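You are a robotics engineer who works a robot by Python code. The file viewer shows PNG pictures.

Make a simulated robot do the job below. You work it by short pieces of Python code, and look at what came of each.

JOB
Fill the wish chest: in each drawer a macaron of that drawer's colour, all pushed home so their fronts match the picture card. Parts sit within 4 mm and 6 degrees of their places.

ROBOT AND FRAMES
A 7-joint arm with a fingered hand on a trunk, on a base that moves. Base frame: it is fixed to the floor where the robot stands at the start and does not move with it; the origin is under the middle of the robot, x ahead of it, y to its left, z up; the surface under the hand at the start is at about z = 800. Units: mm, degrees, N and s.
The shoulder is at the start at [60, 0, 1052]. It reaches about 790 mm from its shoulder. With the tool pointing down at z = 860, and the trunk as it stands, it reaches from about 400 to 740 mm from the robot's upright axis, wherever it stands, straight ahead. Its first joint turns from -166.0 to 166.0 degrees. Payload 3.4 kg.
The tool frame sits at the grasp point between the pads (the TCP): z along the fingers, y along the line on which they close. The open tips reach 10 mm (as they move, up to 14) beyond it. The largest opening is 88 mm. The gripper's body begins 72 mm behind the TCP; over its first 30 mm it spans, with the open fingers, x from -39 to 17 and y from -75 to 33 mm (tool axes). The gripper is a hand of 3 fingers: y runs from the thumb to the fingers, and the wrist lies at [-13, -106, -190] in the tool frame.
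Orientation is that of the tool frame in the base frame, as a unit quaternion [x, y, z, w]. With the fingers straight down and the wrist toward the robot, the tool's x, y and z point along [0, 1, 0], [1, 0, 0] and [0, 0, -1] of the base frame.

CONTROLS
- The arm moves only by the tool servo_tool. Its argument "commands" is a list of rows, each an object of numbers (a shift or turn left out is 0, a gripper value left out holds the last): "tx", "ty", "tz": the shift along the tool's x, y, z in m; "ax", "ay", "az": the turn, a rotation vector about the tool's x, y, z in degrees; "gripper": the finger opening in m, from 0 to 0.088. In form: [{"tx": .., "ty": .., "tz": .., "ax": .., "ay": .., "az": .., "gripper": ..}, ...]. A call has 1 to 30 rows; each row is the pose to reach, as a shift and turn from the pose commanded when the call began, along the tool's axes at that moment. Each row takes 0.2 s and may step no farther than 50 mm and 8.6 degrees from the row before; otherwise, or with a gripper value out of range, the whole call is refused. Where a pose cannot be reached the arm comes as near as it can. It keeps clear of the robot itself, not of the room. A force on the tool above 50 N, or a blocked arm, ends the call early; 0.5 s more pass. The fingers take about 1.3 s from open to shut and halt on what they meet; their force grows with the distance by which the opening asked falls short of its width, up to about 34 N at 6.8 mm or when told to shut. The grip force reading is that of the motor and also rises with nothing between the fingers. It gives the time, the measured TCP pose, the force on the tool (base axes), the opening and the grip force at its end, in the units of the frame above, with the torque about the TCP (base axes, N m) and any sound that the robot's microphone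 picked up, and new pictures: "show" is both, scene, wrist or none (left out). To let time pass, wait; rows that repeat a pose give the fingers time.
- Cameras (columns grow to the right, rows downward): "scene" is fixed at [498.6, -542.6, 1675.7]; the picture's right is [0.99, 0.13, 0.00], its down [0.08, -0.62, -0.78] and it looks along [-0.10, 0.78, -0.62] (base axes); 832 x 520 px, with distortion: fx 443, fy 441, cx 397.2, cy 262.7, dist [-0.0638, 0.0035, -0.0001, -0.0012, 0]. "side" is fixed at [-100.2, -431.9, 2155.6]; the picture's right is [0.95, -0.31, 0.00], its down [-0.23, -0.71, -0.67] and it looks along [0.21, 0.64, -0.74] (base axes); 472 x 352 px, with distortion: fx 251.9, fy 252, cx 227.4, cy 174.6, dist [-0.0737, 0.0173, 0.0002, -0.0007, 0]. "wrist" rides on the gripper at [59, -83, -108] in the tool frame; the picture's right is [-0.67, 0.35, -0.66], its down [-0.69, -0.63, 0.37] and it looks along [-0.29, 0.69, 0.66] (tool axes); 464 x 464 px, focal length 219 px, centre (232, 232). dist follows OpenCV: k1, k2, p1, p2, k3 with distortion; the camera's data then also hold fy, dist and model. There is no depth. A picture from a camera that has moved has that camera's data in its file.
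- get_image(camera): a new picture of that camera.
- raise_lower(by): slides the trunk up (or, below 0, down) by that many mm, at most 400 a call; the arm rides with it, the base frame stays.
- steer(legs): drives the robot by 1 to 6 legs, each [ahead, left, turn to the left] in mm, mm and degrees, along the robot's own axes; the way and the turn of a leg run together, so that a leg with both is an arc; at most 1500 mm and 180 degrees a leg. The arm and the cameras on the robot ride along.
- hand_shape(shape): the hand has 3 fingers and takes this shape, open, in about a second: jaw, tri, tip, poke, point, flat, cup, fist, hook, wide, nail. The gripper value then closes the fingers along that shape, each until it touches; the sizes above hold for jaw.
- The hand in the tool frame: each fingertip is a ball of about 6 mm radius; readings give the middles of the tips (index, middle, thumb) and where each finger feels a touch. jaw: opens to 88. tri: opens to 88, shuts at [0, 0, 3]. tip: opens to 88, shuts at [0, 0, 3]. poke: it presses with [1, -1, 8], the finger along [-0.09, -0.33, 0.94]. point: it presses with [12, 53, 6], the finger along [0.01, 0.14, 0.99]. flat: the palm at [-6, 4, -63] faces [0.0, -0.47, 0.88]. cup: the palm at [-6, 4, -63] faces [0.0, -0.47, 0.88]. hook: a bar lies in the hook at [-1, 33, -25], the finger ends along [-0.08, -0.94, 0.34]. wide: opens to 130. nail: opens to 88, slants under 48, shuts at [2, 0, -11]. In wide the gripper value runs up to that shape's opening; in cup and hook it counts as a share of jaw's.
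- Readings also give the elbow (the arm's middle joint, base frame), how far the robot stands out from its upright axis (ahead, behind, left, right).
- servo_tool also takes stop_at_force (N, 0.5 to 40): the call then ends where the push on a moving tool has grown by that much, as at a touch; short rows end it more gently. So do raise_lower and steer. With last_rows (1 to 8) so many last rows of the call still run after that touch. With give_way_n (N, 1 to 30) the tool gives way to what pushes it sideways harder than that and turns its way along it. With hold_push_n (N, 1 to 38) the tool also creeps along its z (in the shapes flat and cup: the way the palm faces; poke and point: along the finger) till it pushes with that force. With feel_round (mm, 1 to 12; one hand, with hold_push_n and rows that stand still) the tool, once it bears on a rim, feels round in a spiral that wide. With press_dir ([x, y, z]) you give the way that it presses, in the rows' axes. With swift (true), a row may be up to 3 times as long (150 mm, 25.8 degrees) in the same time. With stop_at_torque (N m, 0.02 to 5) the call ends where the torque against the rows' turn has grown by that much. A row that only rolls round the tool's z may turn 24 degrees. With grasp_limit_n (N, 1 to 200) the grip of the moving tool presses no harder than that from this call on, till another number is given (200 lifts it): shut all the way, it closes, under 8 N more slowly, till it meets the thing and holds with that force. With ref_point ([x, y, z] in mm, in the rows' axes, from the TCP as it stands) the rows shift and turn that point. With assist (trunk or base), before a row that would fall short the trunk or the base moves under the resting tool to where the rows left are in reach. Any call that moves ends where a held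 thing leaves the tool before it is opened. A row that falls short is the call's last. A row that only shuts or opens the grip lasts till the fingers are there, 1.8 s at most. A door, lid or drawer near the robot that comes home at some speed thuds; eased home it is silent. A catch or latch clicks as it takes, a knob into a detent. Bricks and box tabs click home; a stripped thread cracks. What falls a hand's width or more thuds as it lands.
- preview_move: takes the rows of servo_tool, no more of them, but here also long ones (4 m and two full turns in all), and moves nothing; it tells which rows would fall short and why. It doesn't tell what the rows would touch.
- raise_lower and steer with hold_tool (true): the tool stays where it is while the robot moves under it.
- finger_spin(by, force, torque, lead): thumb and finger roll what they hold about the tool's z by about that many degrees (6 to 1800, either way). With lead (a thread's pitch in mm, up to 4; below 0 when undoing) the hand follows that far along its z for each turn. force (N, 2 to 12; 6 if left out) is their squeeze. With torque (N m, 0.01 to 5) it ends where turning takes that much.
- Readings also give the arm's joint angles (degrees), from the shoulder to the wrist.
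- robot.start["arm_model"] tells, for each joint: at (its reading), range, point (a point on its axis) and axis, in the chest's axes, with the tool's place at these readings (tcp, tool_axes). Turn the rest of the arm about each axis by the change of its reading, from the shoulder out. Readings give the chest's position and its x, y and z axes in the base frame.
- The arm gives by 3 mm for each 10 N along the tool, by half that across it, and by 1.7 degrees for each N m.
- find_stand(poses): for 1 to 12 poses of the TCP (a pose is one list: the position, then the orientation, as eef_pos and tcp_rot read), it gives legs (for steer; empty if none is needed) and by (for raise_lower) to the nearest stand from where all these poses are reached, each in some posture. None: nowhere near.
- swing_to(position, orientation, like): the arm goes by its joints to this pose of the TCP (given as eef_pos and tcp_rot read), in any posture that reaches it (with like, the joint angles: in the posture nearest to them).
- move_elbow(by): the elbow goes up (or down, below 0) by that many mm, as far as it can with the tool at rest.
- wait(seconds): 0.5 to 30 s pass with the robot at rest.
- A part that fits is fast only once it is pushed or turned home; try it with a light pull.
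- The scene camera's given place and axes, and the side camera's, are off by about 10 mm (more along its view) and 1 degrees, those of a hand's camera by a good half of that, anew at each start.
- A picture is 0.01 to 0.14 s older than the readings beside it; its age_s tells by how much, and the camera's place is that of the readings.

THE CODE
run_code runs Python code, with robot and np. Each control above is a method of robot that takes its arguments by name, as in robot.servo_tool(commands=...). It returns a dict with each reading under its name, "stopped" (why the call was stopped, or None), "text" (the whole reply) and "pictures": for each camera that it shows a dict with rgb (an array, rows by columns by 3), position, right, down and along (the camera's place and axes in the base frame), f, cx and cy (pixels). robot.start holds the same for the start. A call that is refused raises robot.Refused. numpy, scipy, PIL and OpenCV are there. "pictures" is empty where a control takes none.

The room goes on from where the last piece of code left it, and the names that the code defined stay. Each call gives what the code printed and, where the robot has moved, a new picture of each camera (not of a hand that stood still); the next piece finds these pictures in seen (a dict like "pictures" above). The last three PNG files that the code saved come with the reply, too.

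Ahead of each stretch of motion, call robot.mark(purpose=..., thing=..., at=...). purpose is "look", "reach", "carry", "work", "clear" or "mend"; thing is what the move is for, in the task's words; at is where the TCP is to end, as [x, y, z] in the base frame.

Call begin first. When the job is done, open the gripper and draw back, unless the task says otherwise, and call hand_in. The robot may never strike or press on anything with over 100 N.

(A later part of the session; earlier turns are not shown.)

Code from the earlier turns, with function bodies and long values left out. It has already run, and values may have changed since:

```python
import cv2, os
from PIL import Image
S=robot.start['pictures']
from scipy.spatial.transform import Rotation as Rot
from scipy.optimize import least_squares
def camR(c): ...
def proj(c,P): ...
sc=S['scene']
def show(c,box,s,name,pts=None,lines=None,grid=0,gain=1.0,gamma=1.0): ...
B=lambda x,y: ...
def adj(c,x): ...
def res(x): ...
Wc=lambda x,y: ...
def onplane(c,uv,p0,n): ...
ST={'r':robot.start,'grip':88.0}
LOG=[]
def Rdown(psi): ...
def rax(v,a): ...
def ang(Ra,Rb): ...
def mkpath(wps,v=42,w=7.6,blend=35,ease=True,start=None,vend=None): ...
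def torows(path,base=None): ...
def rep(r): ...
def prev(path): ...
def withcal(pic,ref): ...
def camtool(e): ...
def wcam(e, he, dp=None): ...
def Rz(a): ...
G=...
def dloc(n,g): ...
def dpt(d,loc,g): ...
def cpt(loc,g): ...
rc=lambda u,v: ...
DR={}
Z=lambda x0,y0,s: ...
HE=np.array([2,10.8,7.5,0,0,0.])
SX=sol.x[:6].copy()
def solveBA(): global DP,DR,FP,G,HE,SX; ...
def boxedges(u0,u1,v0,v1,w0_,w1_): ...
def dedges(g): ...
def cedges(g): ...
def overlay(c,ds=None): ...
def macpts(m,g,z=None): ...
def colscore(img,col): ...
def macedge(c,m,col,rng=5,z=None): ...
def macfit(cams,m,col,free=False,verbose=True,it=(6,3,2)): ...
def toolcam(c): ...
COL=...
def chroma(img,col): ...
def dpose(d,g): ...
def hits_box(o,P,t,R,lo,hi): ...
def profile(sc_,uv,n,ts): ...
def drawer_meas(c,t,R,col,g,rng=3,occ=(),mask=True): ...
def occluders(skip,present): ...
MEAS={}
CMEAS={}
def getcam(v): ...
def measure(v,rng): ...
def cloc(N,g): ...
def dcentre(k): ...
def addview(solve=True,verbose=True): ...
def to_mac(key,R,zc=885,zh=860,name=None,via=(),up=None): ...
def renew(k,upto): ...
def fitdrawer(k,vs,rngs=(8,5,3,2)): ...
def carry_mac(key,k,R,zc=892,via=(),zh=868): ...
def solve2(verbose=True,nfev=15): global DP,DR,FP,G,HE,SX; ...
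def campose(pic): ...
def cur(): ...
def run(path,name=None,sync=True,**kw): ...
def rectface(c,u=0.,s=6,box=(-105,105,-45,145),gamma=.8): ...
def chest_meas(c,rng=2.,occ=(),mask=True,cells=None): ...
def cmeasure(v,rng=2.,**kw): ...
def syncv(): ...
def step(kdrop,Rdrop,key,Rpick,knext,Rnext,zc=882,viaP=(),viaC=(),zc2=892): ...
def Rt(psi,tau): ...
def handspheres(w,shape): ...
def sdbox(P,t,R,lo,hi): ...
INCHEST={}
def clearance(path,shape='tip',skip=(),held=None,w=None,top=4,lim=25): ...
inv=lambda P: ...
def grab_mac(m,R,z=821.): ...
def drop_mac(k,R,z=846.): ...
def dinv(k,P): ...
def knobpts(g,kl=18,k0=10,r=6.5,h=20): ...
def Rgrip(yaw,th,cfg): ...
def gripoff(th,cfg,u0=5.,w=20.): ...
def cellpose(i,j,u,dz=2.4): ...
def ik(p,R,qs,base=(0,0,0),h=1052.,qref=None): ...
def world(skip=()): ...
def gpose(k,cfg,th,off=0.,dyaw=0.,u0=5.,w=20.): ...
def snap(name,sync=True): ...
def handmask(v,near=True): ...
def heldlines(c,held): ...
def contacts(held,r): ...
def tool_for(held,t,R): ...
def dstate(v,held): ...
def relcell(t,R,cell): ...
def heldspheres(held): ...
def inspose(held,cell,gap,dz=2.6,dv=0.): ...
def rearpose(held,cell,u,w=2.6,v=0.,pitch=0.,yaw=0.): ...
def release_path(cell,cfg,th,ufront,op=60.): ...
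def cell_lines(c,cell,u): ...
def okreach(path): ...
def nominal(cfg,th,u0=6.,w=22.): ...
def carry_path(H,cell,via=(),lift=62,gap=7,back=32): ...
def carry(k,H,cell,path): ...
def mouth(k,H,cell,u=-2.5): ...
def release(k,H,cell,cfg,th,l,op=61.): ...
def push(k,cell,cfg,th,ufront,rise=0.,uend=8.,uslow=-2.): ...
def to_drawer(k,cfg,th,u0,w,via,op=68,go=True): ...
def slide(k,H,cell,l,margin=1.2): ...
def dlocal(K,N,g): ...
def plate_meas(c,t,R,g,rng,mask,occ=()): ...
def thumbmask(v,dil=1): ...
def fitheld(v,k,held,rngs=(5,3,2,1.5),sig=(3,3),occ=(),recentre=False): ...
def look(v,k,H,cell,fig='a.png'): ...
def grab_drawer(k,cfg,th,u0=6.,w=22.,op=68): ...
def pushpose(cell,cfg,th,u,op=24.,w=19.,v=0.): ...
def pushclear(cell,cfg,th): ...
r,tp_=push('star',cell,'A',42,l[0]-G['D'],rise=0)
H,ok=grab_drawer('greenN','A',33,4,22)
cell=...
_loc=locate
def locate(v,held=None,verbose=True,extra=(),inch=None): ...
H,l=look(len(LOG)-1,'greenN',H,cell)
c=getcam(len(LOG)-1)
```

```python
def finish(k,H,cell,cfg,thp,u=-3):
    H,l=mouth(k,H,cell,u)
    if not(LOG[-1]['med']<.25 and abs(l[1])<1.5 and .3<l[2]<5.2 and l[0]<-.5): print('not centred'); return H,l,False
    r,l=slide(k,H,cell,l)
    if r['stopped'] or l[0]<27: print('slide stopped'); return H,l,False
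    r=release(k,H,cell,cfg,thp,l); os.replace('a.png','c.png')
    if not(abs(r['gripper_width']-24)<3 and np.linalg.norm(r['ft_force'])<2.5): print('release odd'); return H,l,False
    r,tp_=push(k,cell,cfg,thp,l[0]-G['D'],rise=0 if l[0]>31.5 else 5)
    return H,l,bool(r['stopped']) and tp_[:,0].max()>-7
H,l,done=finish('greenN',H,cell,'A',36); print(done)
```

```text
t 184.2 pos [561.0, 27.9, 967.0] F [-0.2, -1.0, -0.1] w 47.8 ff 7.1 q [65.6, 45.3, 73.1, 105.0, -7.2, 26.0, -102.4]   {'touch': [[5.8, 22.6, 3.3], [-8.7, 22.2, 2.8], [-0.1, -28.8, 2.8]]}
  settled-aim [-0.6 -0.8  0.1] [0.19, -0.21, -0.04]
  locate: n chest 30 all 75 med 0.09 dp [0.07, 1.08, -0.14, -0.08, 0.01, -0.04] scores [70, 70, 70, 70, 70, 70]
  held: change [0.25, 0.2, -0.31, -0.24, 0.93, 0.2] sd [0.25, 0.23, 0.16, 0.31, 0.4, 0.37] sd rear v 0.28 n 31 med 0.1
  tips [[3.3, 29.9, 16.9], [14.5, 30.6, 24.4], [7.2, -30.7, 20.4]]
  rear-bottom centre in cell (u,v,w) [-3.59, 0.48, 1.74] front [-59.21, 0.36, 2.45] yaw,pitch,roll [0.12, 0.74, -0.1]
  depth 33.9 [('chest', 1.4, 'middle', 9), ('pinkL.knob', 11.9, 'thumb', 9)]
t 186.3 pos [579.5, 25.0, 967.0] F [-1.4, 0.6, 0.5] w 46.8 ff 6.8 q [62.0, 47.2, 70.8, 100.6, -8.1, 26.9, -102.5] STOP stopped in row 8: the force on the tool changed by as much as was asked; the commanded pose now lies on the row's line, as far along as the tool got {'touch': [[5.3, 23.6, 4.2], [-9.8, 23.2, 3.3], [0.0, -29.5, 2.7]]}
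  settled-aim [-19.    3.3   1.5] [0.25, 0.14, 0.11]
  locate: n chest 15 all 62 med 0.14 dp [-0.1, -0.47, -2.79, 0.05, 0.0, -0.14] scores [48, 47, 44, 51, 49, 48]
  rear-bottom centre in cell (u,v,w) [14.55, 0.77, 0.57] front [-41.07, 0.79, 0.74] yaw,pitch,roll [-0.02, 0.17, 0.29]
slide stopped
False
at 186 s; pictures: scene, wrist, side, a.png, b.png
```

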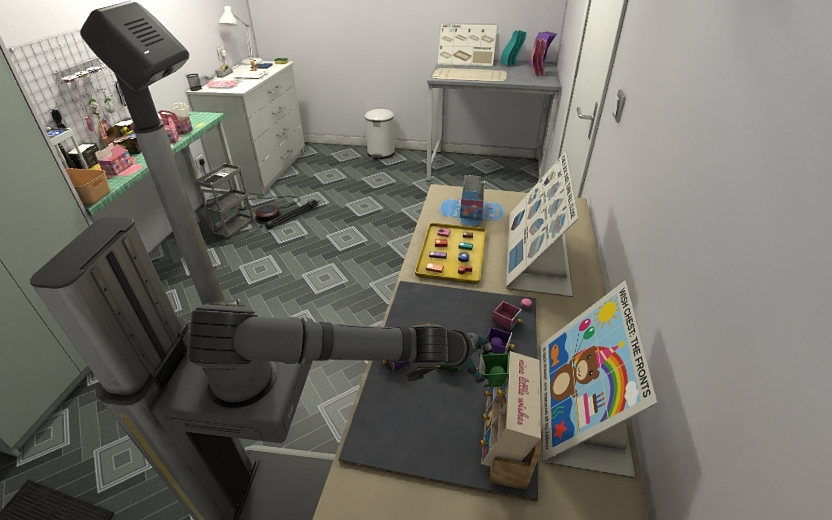

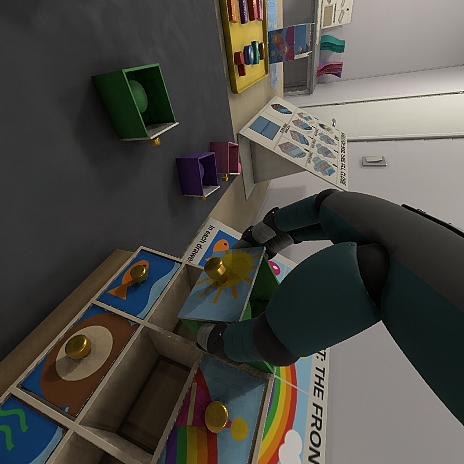

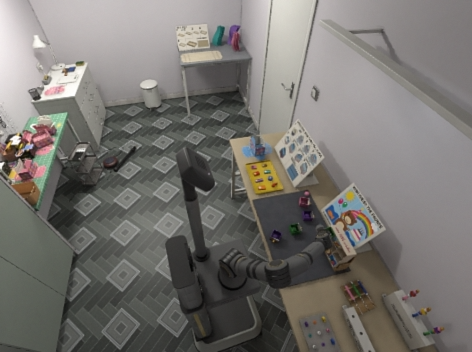

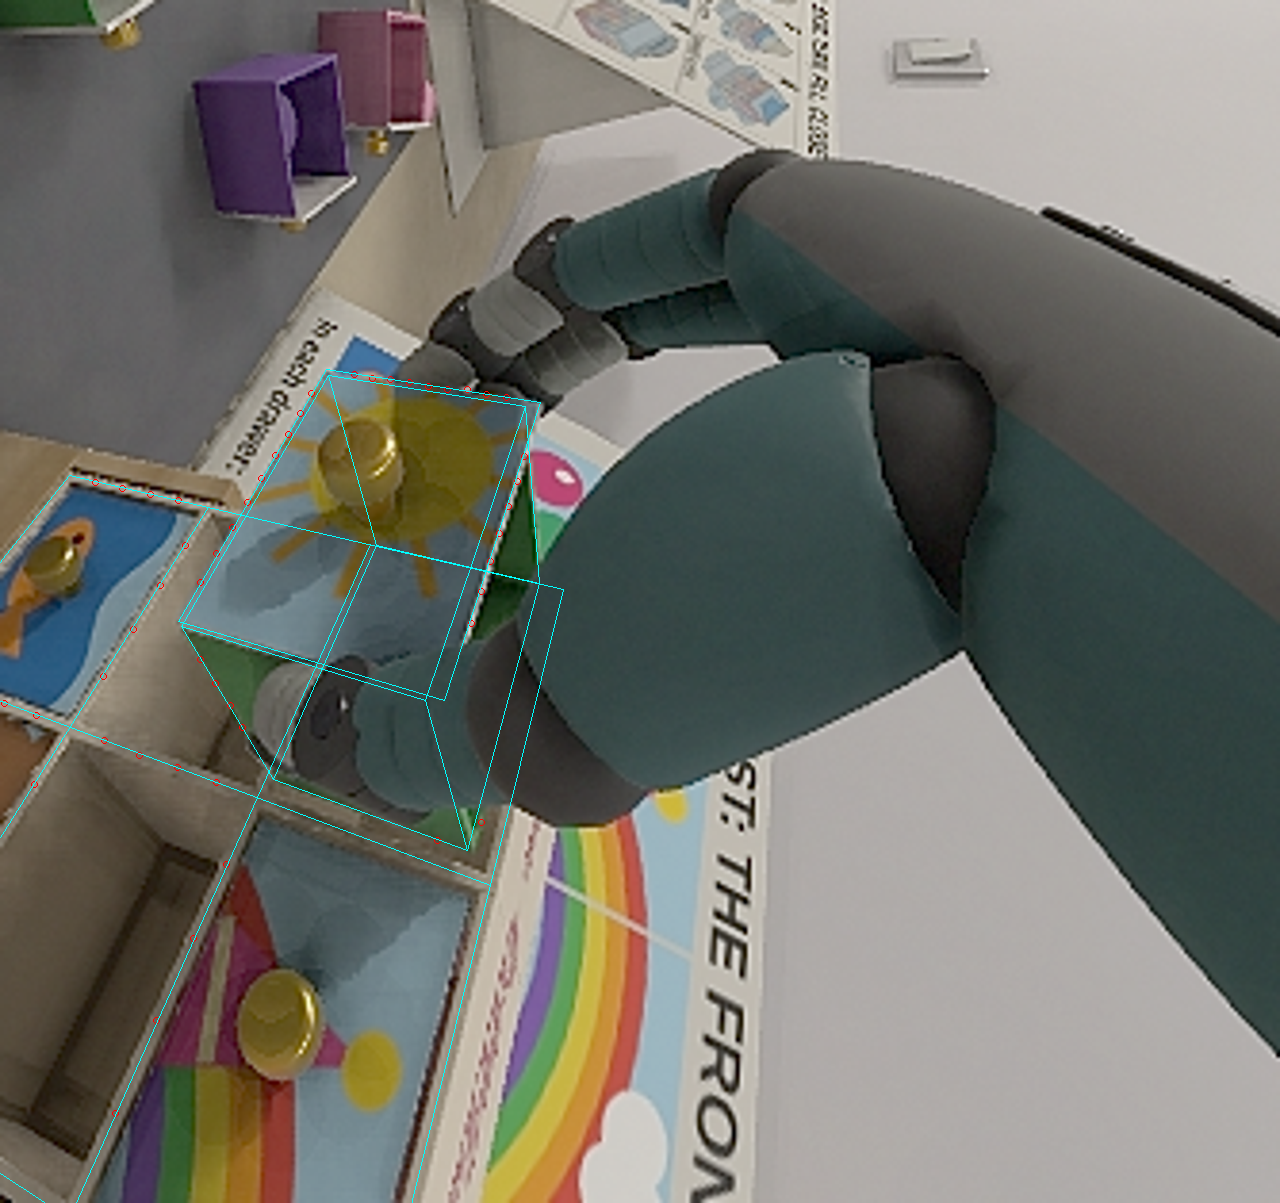

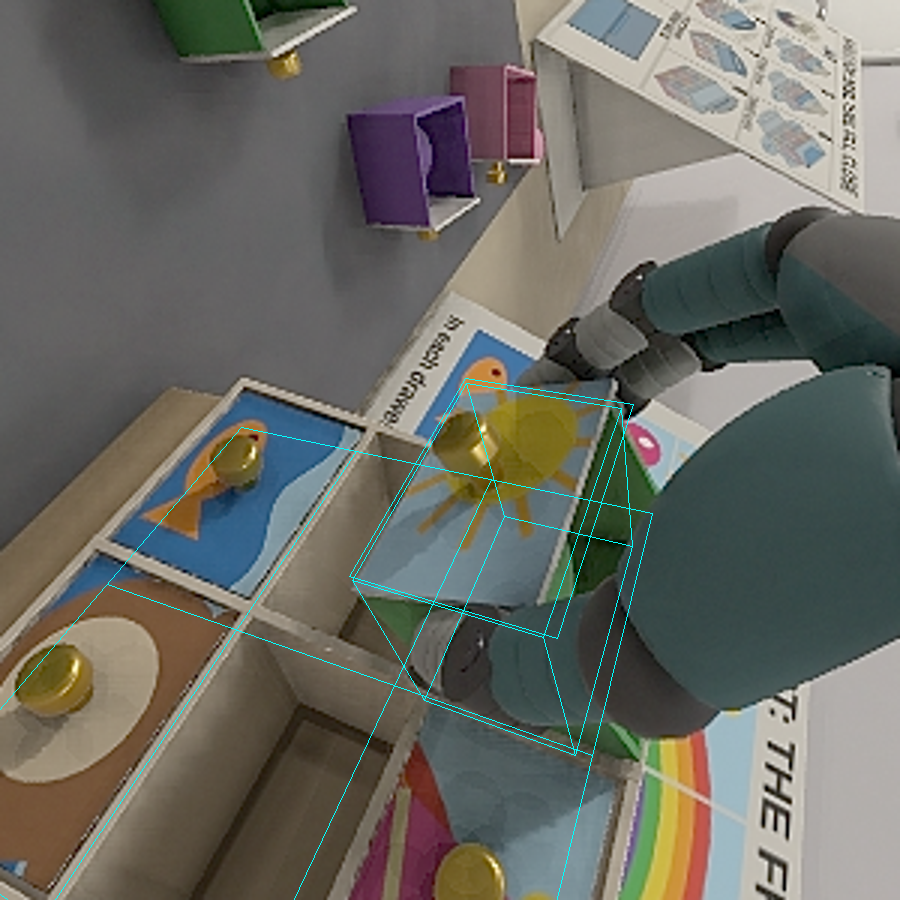

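```python
v=len(LOG)-1; DP[v]=np.zeros(6); CMEAS.pop(v,None); MEAS.pop(v,None); c=getcam(v)
show(c,(0,220,320,464),4.2,'a.png',gamma=.6,grid=10)
s2=withcal(seen['scene'],adj(S['scene'],SX)); im1=show(sc,(460,335,560,500),6,None,gamma=.7); im2=show(s2,(460,335,560,500),6,None,gamma=.7,grid=10)
im=Image.new('RGB',(im1.width*2,im1.height)); im.paste(im1,(0,0)); im.paste(im2,(im1.width,0)); im.save('b.png')
show(seen['side'],(295,210,375,290),12,'c.png',gamma=.8)
print(ST['r']['text'])
```

```text
t: 186.3
eef_pos: [579.5, 25.0, 967.0]
tcp_rot: [0.053, 0.949, -0.02, 0.31]
ft_force: [-1.4, 0.6, 0.5]
wrist_torque: [0.06, -0.01, -0.08]
gripper_width: 46.8
finger_force: 6.8
shape: jaw
fingertips: [[5.4, 27.8, 4.2], [-8.3, 27.9, 3.2], [-0.4, -33.4, 2.9]]
touch: [[5.3, 23.6, 4.2], [-9.8, 23.2, 3.3], [0.0, -29.5, 2.7]]
joint angles: [62.0, 47.2, 70.8, 100.6, -8.1, 26.9, -102.5]
elbow: [181.1, -158.9, 1218.7]
joints allow a turn about the tool's z of: [360.0, -140.0]
trunk travel left (down, up): [-523.0, 67.0]
robot x, y, heading: [-1.4, 1.2, -0.2]
stands out: [602.0, 245.0, 237.0, 237.0]
chest position: [-0.6, -0.3, 1050.3]
chest axes: [[1.0, 0.0, 0.0002], [0.0, 1.0, -0.0002], [-0.0002, 0.0002, 1.0]]
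stopped in row 8: the force on the tool changed by as much as was asked; the commanded pose now lies on the row's line, as far along as the tool got
at 186 s; pictures: a.png, b.png, c.png
```

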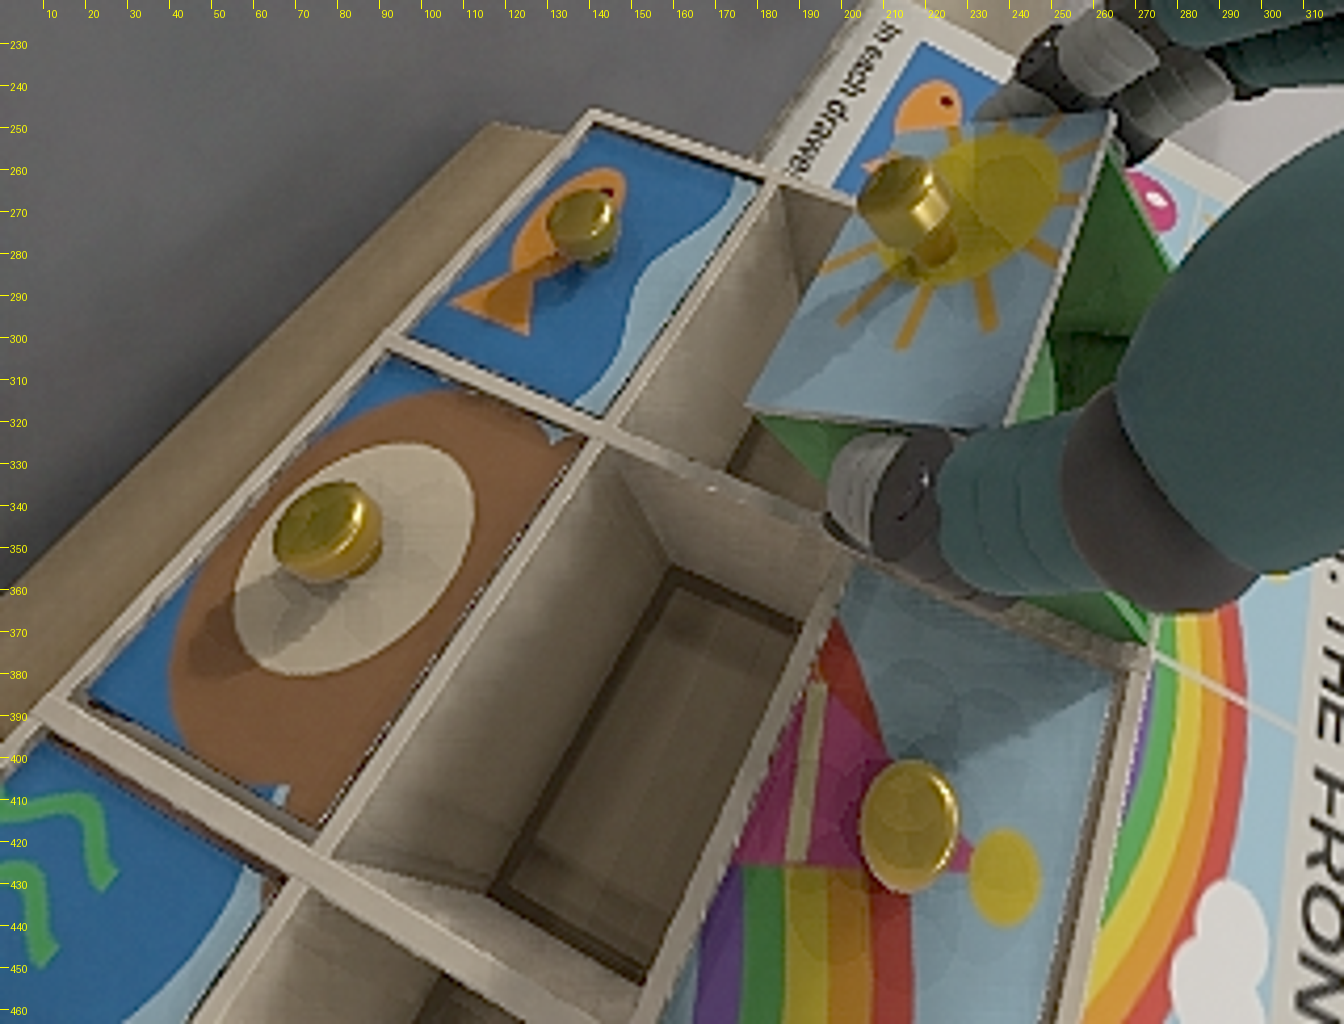

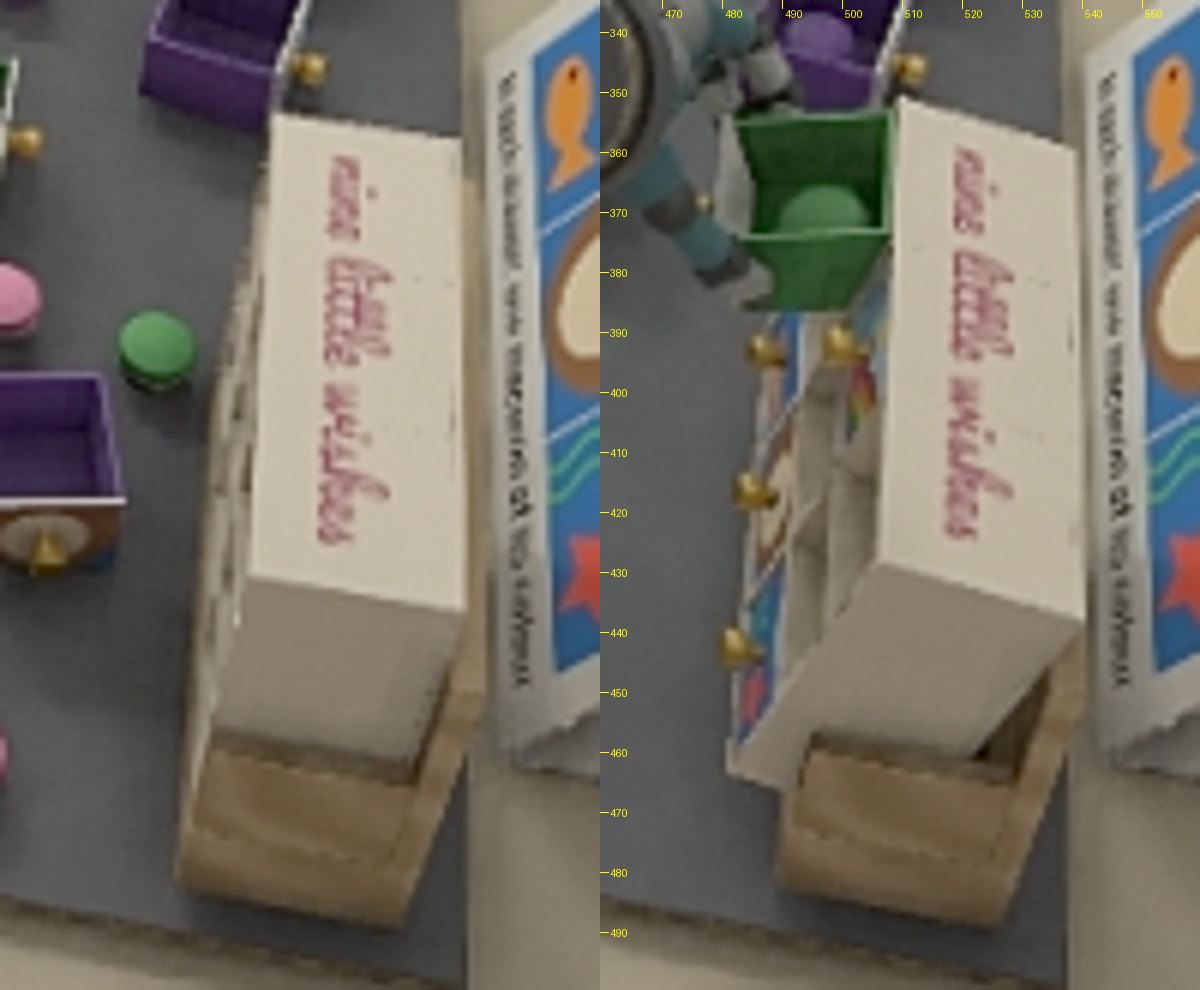

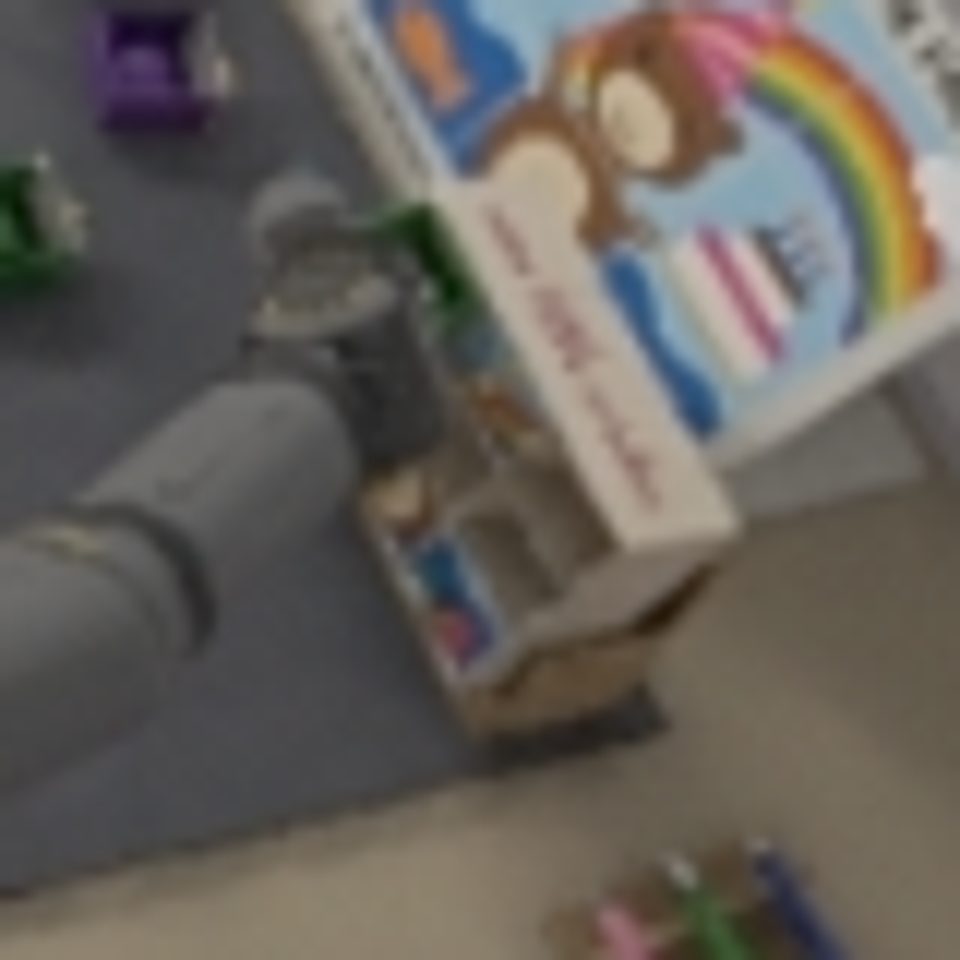

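```python
G0=dict(G)
z4=Z(0,220,4.2)
# camera from the drawers on the mat only
def locate_mat(v,skip=()):
    DP[v]=np.zeros(6); pres=[k for k in LOG[v]['present'] if k not in skip]; M=handmask(v)
    for rng in (4,2):
        c=getcam(v); ms=[]
        for k in pres:
            m=drawer_meas(c,*dpose(DR[k],G),COL[k],G,rng,occluders(k,pres),mask=M)
            if m: K,N,n,q=[np.array(z) for z in zip(*m)]; t,R=dpose(DR[k],G); ms.append((t+dlocal(K,N,G)@R.T,n,q,(K!='P')*G['bias']))
        if not ms: print('no mat drawers'); return
        res=lambda x:np.concatenate([(((proj(wcam(LOG[v],HE,x),P)-q)*n).sum(1)+b)/.4 for P,n,q,b in ms]+[x/np.array([1.]*3+[.08]*3)])
        s=least_squares(res,DP[v],loss='soft_l1'); DP[v]=s.x
    print('  mat locate',len(s.fun)-6,s.x.round(2).tolist())
locate_mat(v); c=getcam(v); syncv()
Rc0=Rz(G0['cpsi']); tc0=cpt((0,0,0),G0)
clk={(0,0):(592,116),(1,0):(388,342),(2,0):(42,708),(0,1):(772,180),(1,1):(606,428),(2,1):(310,862),(1,3):(1150,652)}
def cpose(x): return tc0+Rc0@x[:3],Rc0@Rot.from_rotvec(np.radians(x[3:])).as_matrix()
def res(x):
    t,R=cpose(x); P=np.array([t+R@np.array([0,(1.5-i)*G['py'],j*G['pz']]) for i,j in clk]); r=(proj(c,P)-np.array([z4(*u) for u in clk.values()])).ravel()
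    return r
s=least_squares(res,np.array([-20,0,12,0,13,0.])); XC=s.x; print('chest',XC.round(2).tolist(),s.fun.round(1))
tC,RC=cpose(XC)
for nme,loc in dict(front_bottom=(0,0,-1.3),rear_bottom=(61,0,-1.3),front_top=(0,0,136.4),rear_top=(61,0,136.4),cell_floor=(0,57,91.4),cell_ceiling=(0,57,133.8)).items(): print(nme,(tC+RC@np.array(loc)-tc0)@Rc0)
Rp=Rot.from_euler('y',-14,degrees=True).as_matrix(); piv=np.array([9,0,20.]); Hs=(H[0]+H[1]@piv-H[1]@Rp@piv,H[1]@Rp)
cl={(0,-26.1,0):(746,407),(0,26.1,40.1):(1114,113),(55.6,-26.1,37.4):(1150,645),(-14,0,20):(897,198)}
def hp(x): R=Hs[1]@Rot.from_rotvec(np.radians(x[3:])).as_matrix(); return Hs[0]+Hs[1]@(piv+x[:3])-R@piv,R
def res(x):
    t,R=hp(x); P=c['tp']+(t+np.array(list(cl))@R.T)@c['tR'].T; return np.r_[(proj(c,P)-np.array([z4(*u) for u in cl.values()])).ravel(),x[:3]/2,x[3:]/10]
s=least_squares(res,np.zeros(6)); Hs=hp(s.x); print(s.x,s.fun)
Hs=fitheld(v,'greenN',Hs,rngs=(3,2,2,1.5)); print(contacts(Hs,ST['r']))
tD,RD=dstate(v,Hs); print('drawer ypr in stand frame',Rot.from_matrix(Rc0.T@RD).as_euler('ZYX',degrees=True),'in chest frame',Rot.from_matrix(RC.T@RD).as_euler('ZYX',degrees=True))
for nme,loc in dict(BTL=(55.6,26.1,37.4),BTR=(55.6,-26.1,37.4),BBL=(55.6,26.1,0),BBR=(55.6,-26.1,0),FB=(0,0,0)).items():
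    P=tD+RD@np.array(loc); print(nme,'stand',(P-tc0)@Rc0,'chest',(P-tC)@RC)
def clines(c,t,R): return [proj(c,t+np.array([a,b],float)@R.T) for a,b in cedges(G)]
show(c,(0,220,320,464),4.2,'a.png',gamma=.6,lines=clines(c,tC,RC)+heldlines(c,Hs),pts=LOG[v]['hpts'])
L=[proj(s2,tC+np.array([a,b],float)@RC.T) for a,b in boxedges(0,59,-87,87,-1.3,136.4)]+[proj(s2,tD+np.array([a,b],float)@RD.T) for a,b in dedges(G)]
show(s2,(460,335,560,500),7,'b.png',gamma=.7,lines=L)
# stand's back wall height
c26=getcam(26); z26=Z(0,0,2.6)
for u in [(863,113),(882,113),(853,248),(948,266),(845,248)]: print(u,(onplane(c26,z26(*u),cpt((0,95,0),G0),Rc0[:,1])-tc0)@Rc0)
```

```text
mat locate 53 [-0.07, -2.14, -0.89, -0.08, 0.06, -0.07]
chest [-22.26, -0.1, 13.39, -0.72, 11.58, -1.5] [ 0.2  0.6 -0.4 -0.6  0.   0.   1.2 -0.6 -0.   0.3  0.   0.5 -0.7 -0.4]
front_bottom [-22.5  -0.1  12.1]
rear_bottom [37.2 -1.8 -0.1]
front_top [  5.1   1.2 147. ]
rear_top [ 64.9  -0.4 134.8]
cell_floor [ -2.5  57.8 102.1]
cell_ceiling [  6.   58.2 143.6]
[-0.2 -0.   0.7  1.2 -3.9  2.1] [ 1.   0.9  0.4  0.6 -0.5 -0.1 -1.  -1.4 -0.1 -0.   0.3  0.1 -0.4  0.2]
  held: change [-1.08, 0.6, -0.3, -2.47, 0.94, -2.56] sd [0.36, 0.29, 0.37, 0.53, 0.36, 0.62] sd rear v 0.88 n 27 med 0.06
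[[  4.   30.   17.3]
 [ 16.5  30.   22.8]
 [  8.9 -31.3  19.9]]
drawer ypr in stand frame [ -0.5 -16.7  -0.9] in chest frame [  0.7 -28.3  -0.1]
BTL stand [  6.9  82.7 143.7] chest [  0.2  81.5 134.3]
BTR stand [  6.2  30.5 144.5] chest [  0.7  29.3 134.4]
BBL stand [ 17.6  82.  107.9] chest [ 17.9  81.6 101.4]
BBR stand [ 16.9  29.8 108.7] chest [ 18.4  29.4 101.5]
FB stand [-36.   56.4  92.3] chest [-30.8  54.9  75.1]
(863, 113) [ 69.8  95.  107.5]
(882, 113) [ 58.6  95.  107.8]
(853, 248) [55.7 95.  48.9]
(948, 266) [-1.7 95.  49.4]
(845, 248) [60.9 95.  48.1]
at 186 s; pictures: a.png, b.png
```

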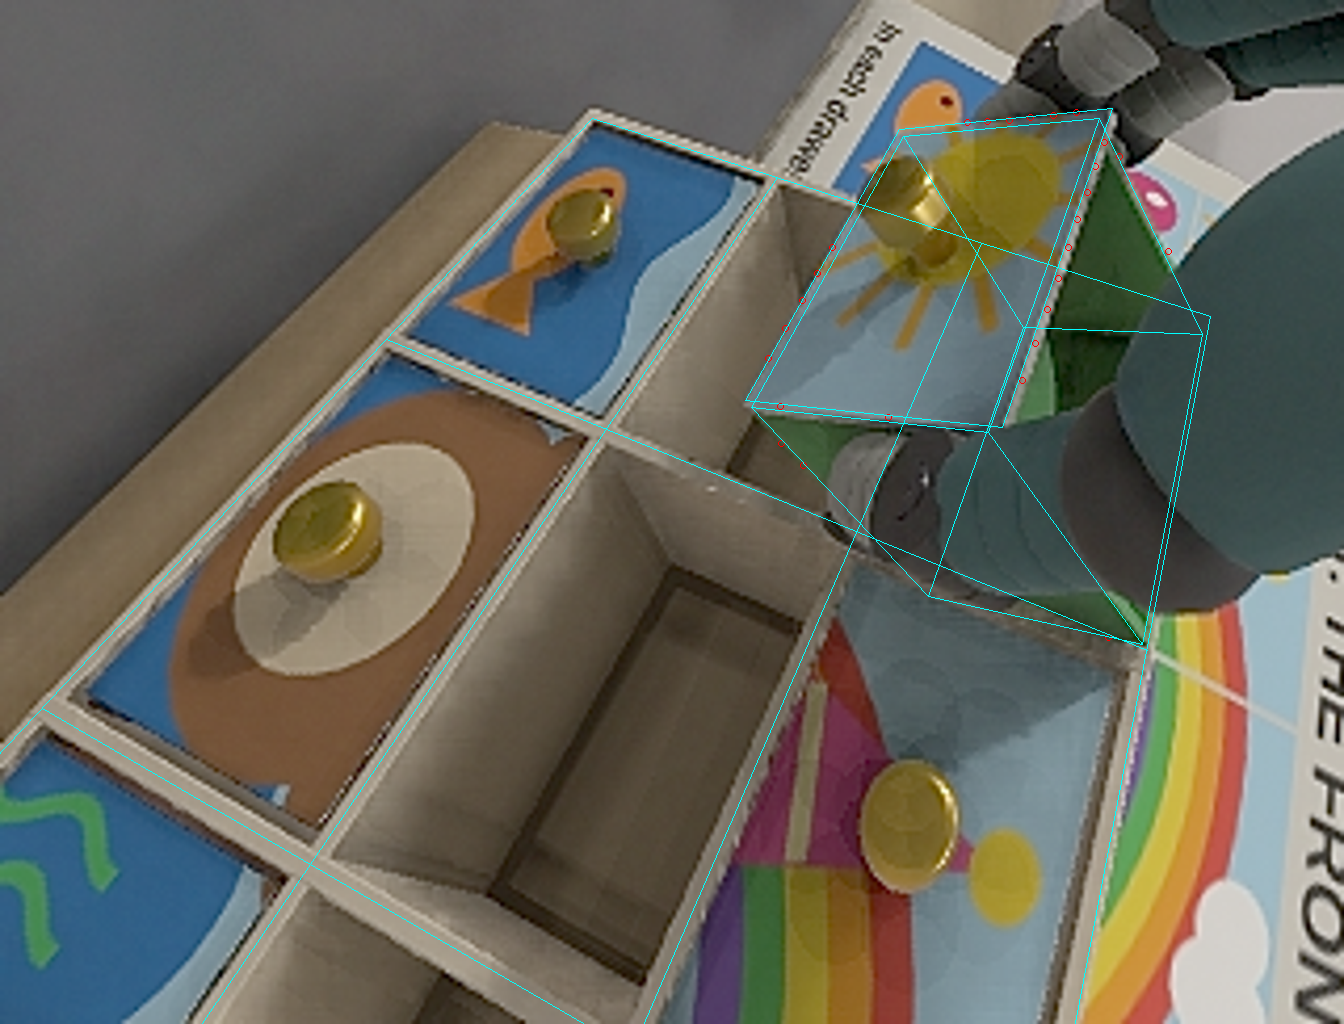

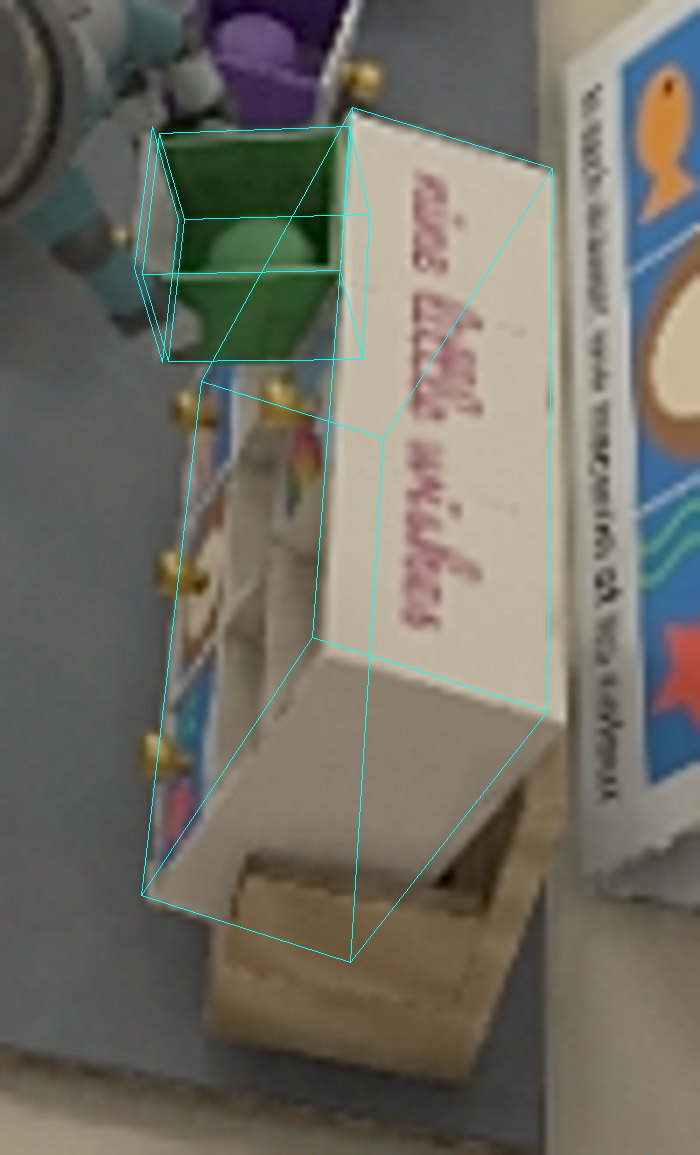

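```python
def Tpose(held,u,w,pitch,v_=57.1):
    R=Rc0@rax([0,1,0],pitch); t=tc0+Rc0@np.array([u,v_,w])-R@np.array([G['D'],0,G['Hb']]); return tool_for(held,t,R)
def Tnow(v,held):
    t,R=dstate(v,held); T=(t+R@np.array([G['D'],0,G['Hb']])-tc0)@Rc0; print('  drawer rear-top',T.round(1),'ypr',Rot.from_matrix(Rc0.T@R).as_euler('ZYX',degrees=True)); return T
T=Tnow(v,Hs); p,R=cur()
pe,Re=Tpose(Hs,-6,146.3,-8,T[1]+.8)
robot.mark(purpose='mend',thing='wish chest',at=[float(z) for z in pe])
path=mkpath([dict(p=p+Rc0@np.array([-4,.3,.8]),v=1.5,b=1.5),dict(p=pe,R=Re,v=5)]); print(len(path))
for q in path: t_,R_=q[0]+q[1]@Hs[0],q[1]@Hs[1]; print(((t_+R_@np.array([G['D'],0,G['Hb']])-tc0)@Rc0).round(1),end=' ')
```

```text
drawer rear-top [  6.5  56.6 144.1] ypr [ -0.5 -16.7  -0.9]
13
[  5.1  56.7 144.4] [  3.7  56.8 144.7] [  2.5  56.9 144.9] [  1.6  56.9 145.1] [  0.8  57.  145.3] [  0.   57.  145.4] [ -0.8  57.1 145.6] [ -1.7  57.1 145.7] [ -2.5  57.2 145.8] [ -3.4  57.2 145.9] [ -4.2  57.3 146.1] [ -5.1  57.3 146.2] [ -6.   57.4 146.3]
at 186 s; pictures: none, as the robot has not moved
```

```python
r=run(path,name='mend1',stop_at_force=3); v=len(LOG)-1; locate_mat(v); syncv(); c=getcam(v)
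def chest_fit(v,x0,held=None,rngs=(4,2.5,1.5,1.2),verbose=True):
    """6-dof pose of the chest (relative to its start pose) from its walls; uses chest_meas through an equivalent camera"""
    c=getcam(v); x=np.array(x0,float); M=handmask(v)
    def eq(x):
        t,R=cpose(x); Q=Rz(G['cpsi'])@R.T; o=dict(c); o['position']=cpt((0,0,0),G)+Q@(c['position']-t); o['right'],o['down'],o['along']=camR(c)@Q.T; return o,Q,t
    for rng in rngs:
        ce,Q,t=eq(x); occ=[(cpt((0,(1-i)*G['py'],j*G['pz']+1.3),G),Rz(G['cpsi']),np.array([-15,-8,12.]),np.array([0,8,28.])) for k,(i,j) in INCHEST.items()]
        if held is not None: occ.append((cpt((0,0,0),G)+Q@(c['tp']+c['tR']@held[0]-t),Q@c['tR']@held[1],np.array([-3,-30.,-3]),np.array([59,30.,43])))
        o,w=chest_meas(ce,rng,occ,mask=M); o=[z for z in o if z[0][2]<3]
        if len(o)<6: print('  few walls',len(o)); return x,0
        N,n,q=[np.array(z) for z in zip(*o)]
        def res(y):
            t,R=cpose(y); return np.r_[((proj(c,t+cloc(N,G)@R.T)-q)*n).sum(1)/.4,(y-x0)/np.array([5,2,5,1,4,1.5])]
        s=least_squares(res,x,loss='cauchy'); x=s.x
    sc_=np.exp(-s.fun[:-6]**2/2).sum()
    if verbose: print('  chest',x.round(2).tolist(),'n',len(o),'score',sc_.round(1))
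    return x,sc_
def tiltpose(al,up=37.6):
    a=np.radians(al); return np.array([up-60*np.cos(a)+1.3*np.sin(a),0,-1.3+60*np.sin(a)+1.3*np.cos(a),0,al,0])
def chest_scan(v,held,als,ups=(37.6,)):
    rs=[chest_fit(v,tiltpose(a,u),held,verbose=False) for a in als for u in ups]; x,sc_=max(rs,key=lambda z:z[1]); print('  chest',x.round(2).tolist(),'scores',[int(z[1]) for z in rs]); return x
XC=chest_scan(v,Hs,(3,4,5,6,7,8,9,10,12)); Hs=fitheld(v,'greenN',Hs); T=Tnow(v,Hs)
show(c,(0,220,320,464),4.2,'a.png',gamma=.6,lines=clines(c,*cpose(XC))+heldlines(c,Hs),pts=LOG[v]['hpts'])
def scenecrop(name='b.png'):
    s2=withcal(robot.get_image(camera='scene')['pictures']['scene'],adj(S['scene'],SX)); show(s2,(460,335,560,500),6,name,gamma=.7)
scenecrop()
```

```text
t 189.5 pos [563.3, 25.8, 976.2] F [-0.9, 0.0, -0.3] w 47.6 ff 7.2 q [60.5, 45.5, 70.2, 96.1, -6.0, 38.0, -98.1]   {'touch': [[4.7, 22.8, 3.7], [-9.6, 23.2, 2.9], [0.0, -29.3, 3.7]]}
  settled-aim [0.3 1.2 0.5] [-0.23, -0.09, 0.41]
  mat locate 61 [0.43, -2.17, 0.37, 0.02, -0.03, -0.05]
  chest [-21.87, -0.05, 8.33, 0.17, 7.88, 0.03] scores [20, 20, 28, 28, 28, 28, 28, 28, 21]
  held: change [-0.02, -0.71, 0.3, 0.83, 1.67, 1.55] sd [0.21, 0.13, 0.18, 0.35, 0.23, 0.31] sd rear v 0.35 n 31 med 0.09
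  drawer rear-top [ -4.6  57.1 146.4] ypr [ 2.  -6.5  0.4]
at 189 s; pictures: scene, wrist, side, a.png, b.png
```

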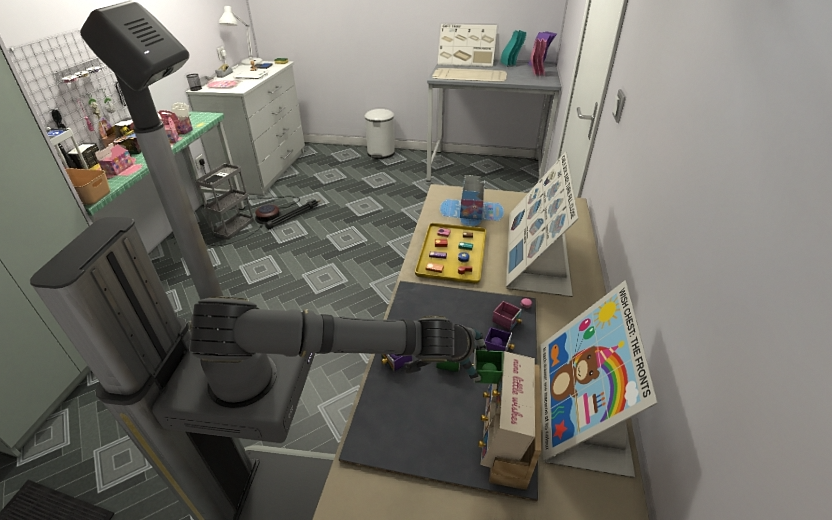

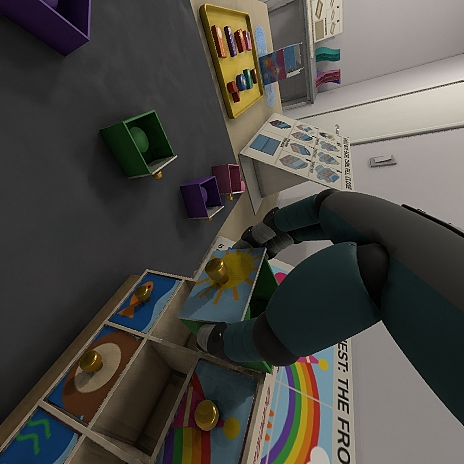

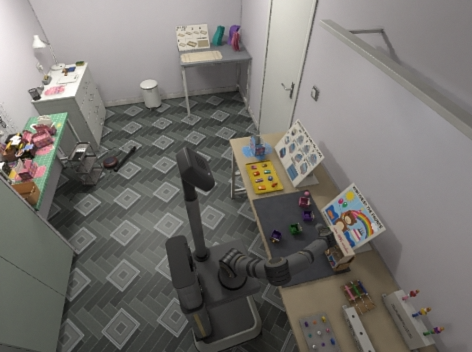

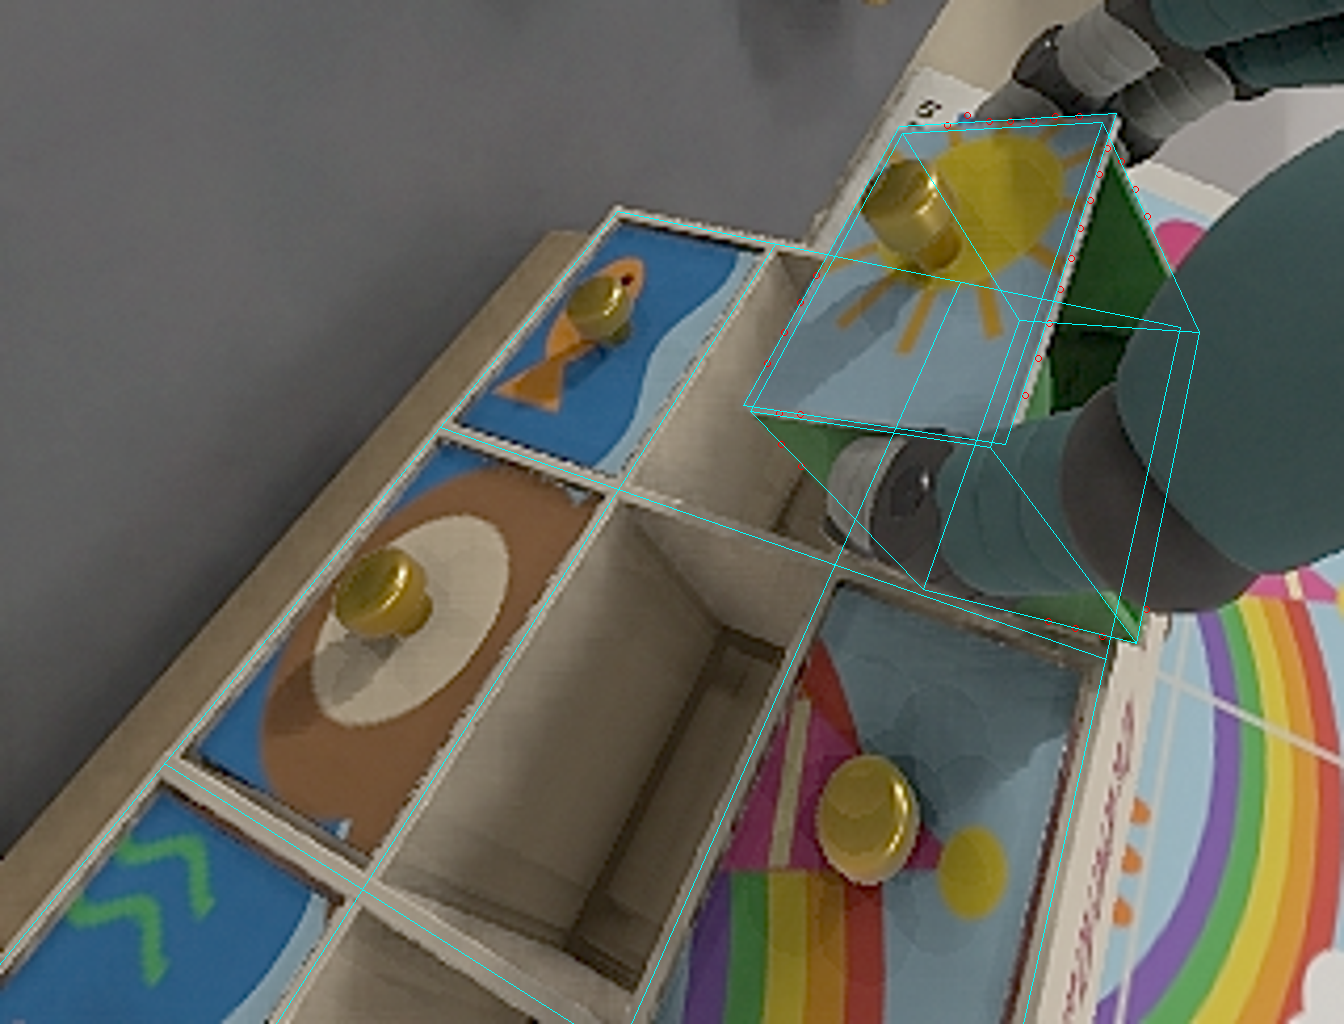

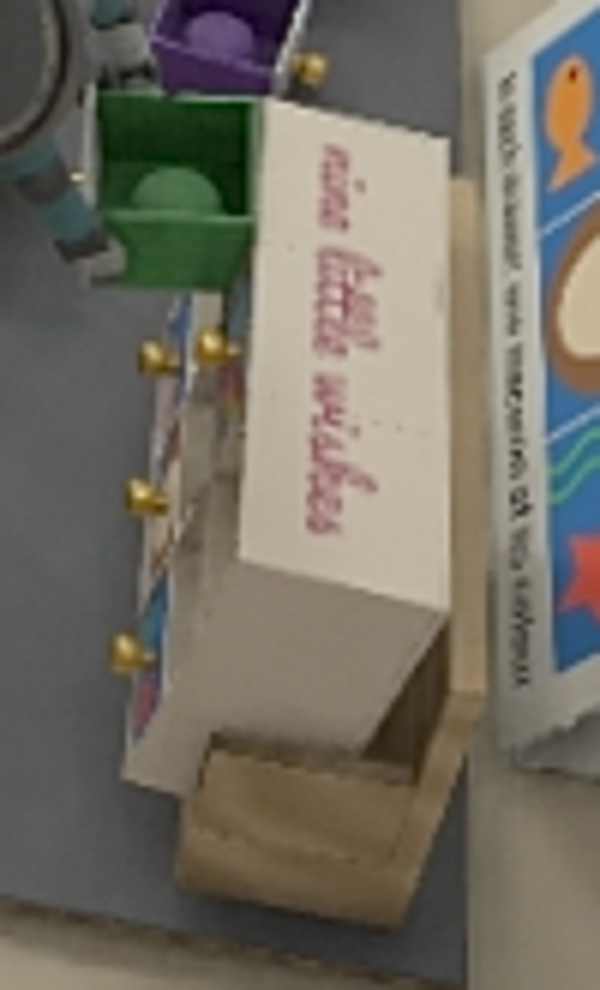

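```python
pm,Rm=Tpose(Hs,-19,146.3,0,57.1); pe,Re=Tpose(Hs,-26.5,146.3,0,57.1)
path=mkpath([dict(p=pm,R=Rm,v=5,b=2),dict(p=pe,R=Re,v=1.3)]); print(len(path))
r=run(path,name='mend2',stop_at_force=3); v=len(LOG)-1; locate_mat(v); syncv(); c=getcam(v)
XC=chest_scan(v,Hs,(-2,-1,0,1,2,4)); Hs=fitheld(v,'greenN',Hs); T=Tnow(v,Hs)
show(c,(0,220,320,464),4.2,'a.png',gamma=.6,lines=clines(c,*cpose(XC))+heldlines(c,Hs),pts=LOG[v]['hpts']); scenecrop()
```

```text
14
t 192.7 pos [540.6, 31.0, 982.8] F [0.7, -0.2, 0.6] w 47.5 ff 8.0 q [61.0, 41.1, 70.1, 97.4, -3.7, 42.7, -92.2]   {'touch': [[4.7, 23.6, 3.9], [-9.9, 22.9, 3.6], [0.3, -29.1, 2.3]]}
  settled-aim [-1.4  0.2  1.3] [-0.05, 0.01, -0.18]
  mat locate 78 [0.73, 0.26, -0.48, -0.02, 0.01, 0.01]
  chest [-23.16, -0.14, 0.97, 0.13, -0.33, -0.26] scores [24, 24, 24, 24, 24, 17]
  held: change [-0.1, 0.22, -0.35, 0.12, 1.39, -0.86] sd [0.18, 0.18, 0.14, 0.31, 0.22, 0.31] sd rear v 0.23 n 32 med 0.1
  drawer rear-top [-27.   56.9 145.7] ypr [-1.   1.4  0. ]
at 193 s; pictures: scene, wrist, side, a.png, b.png
```

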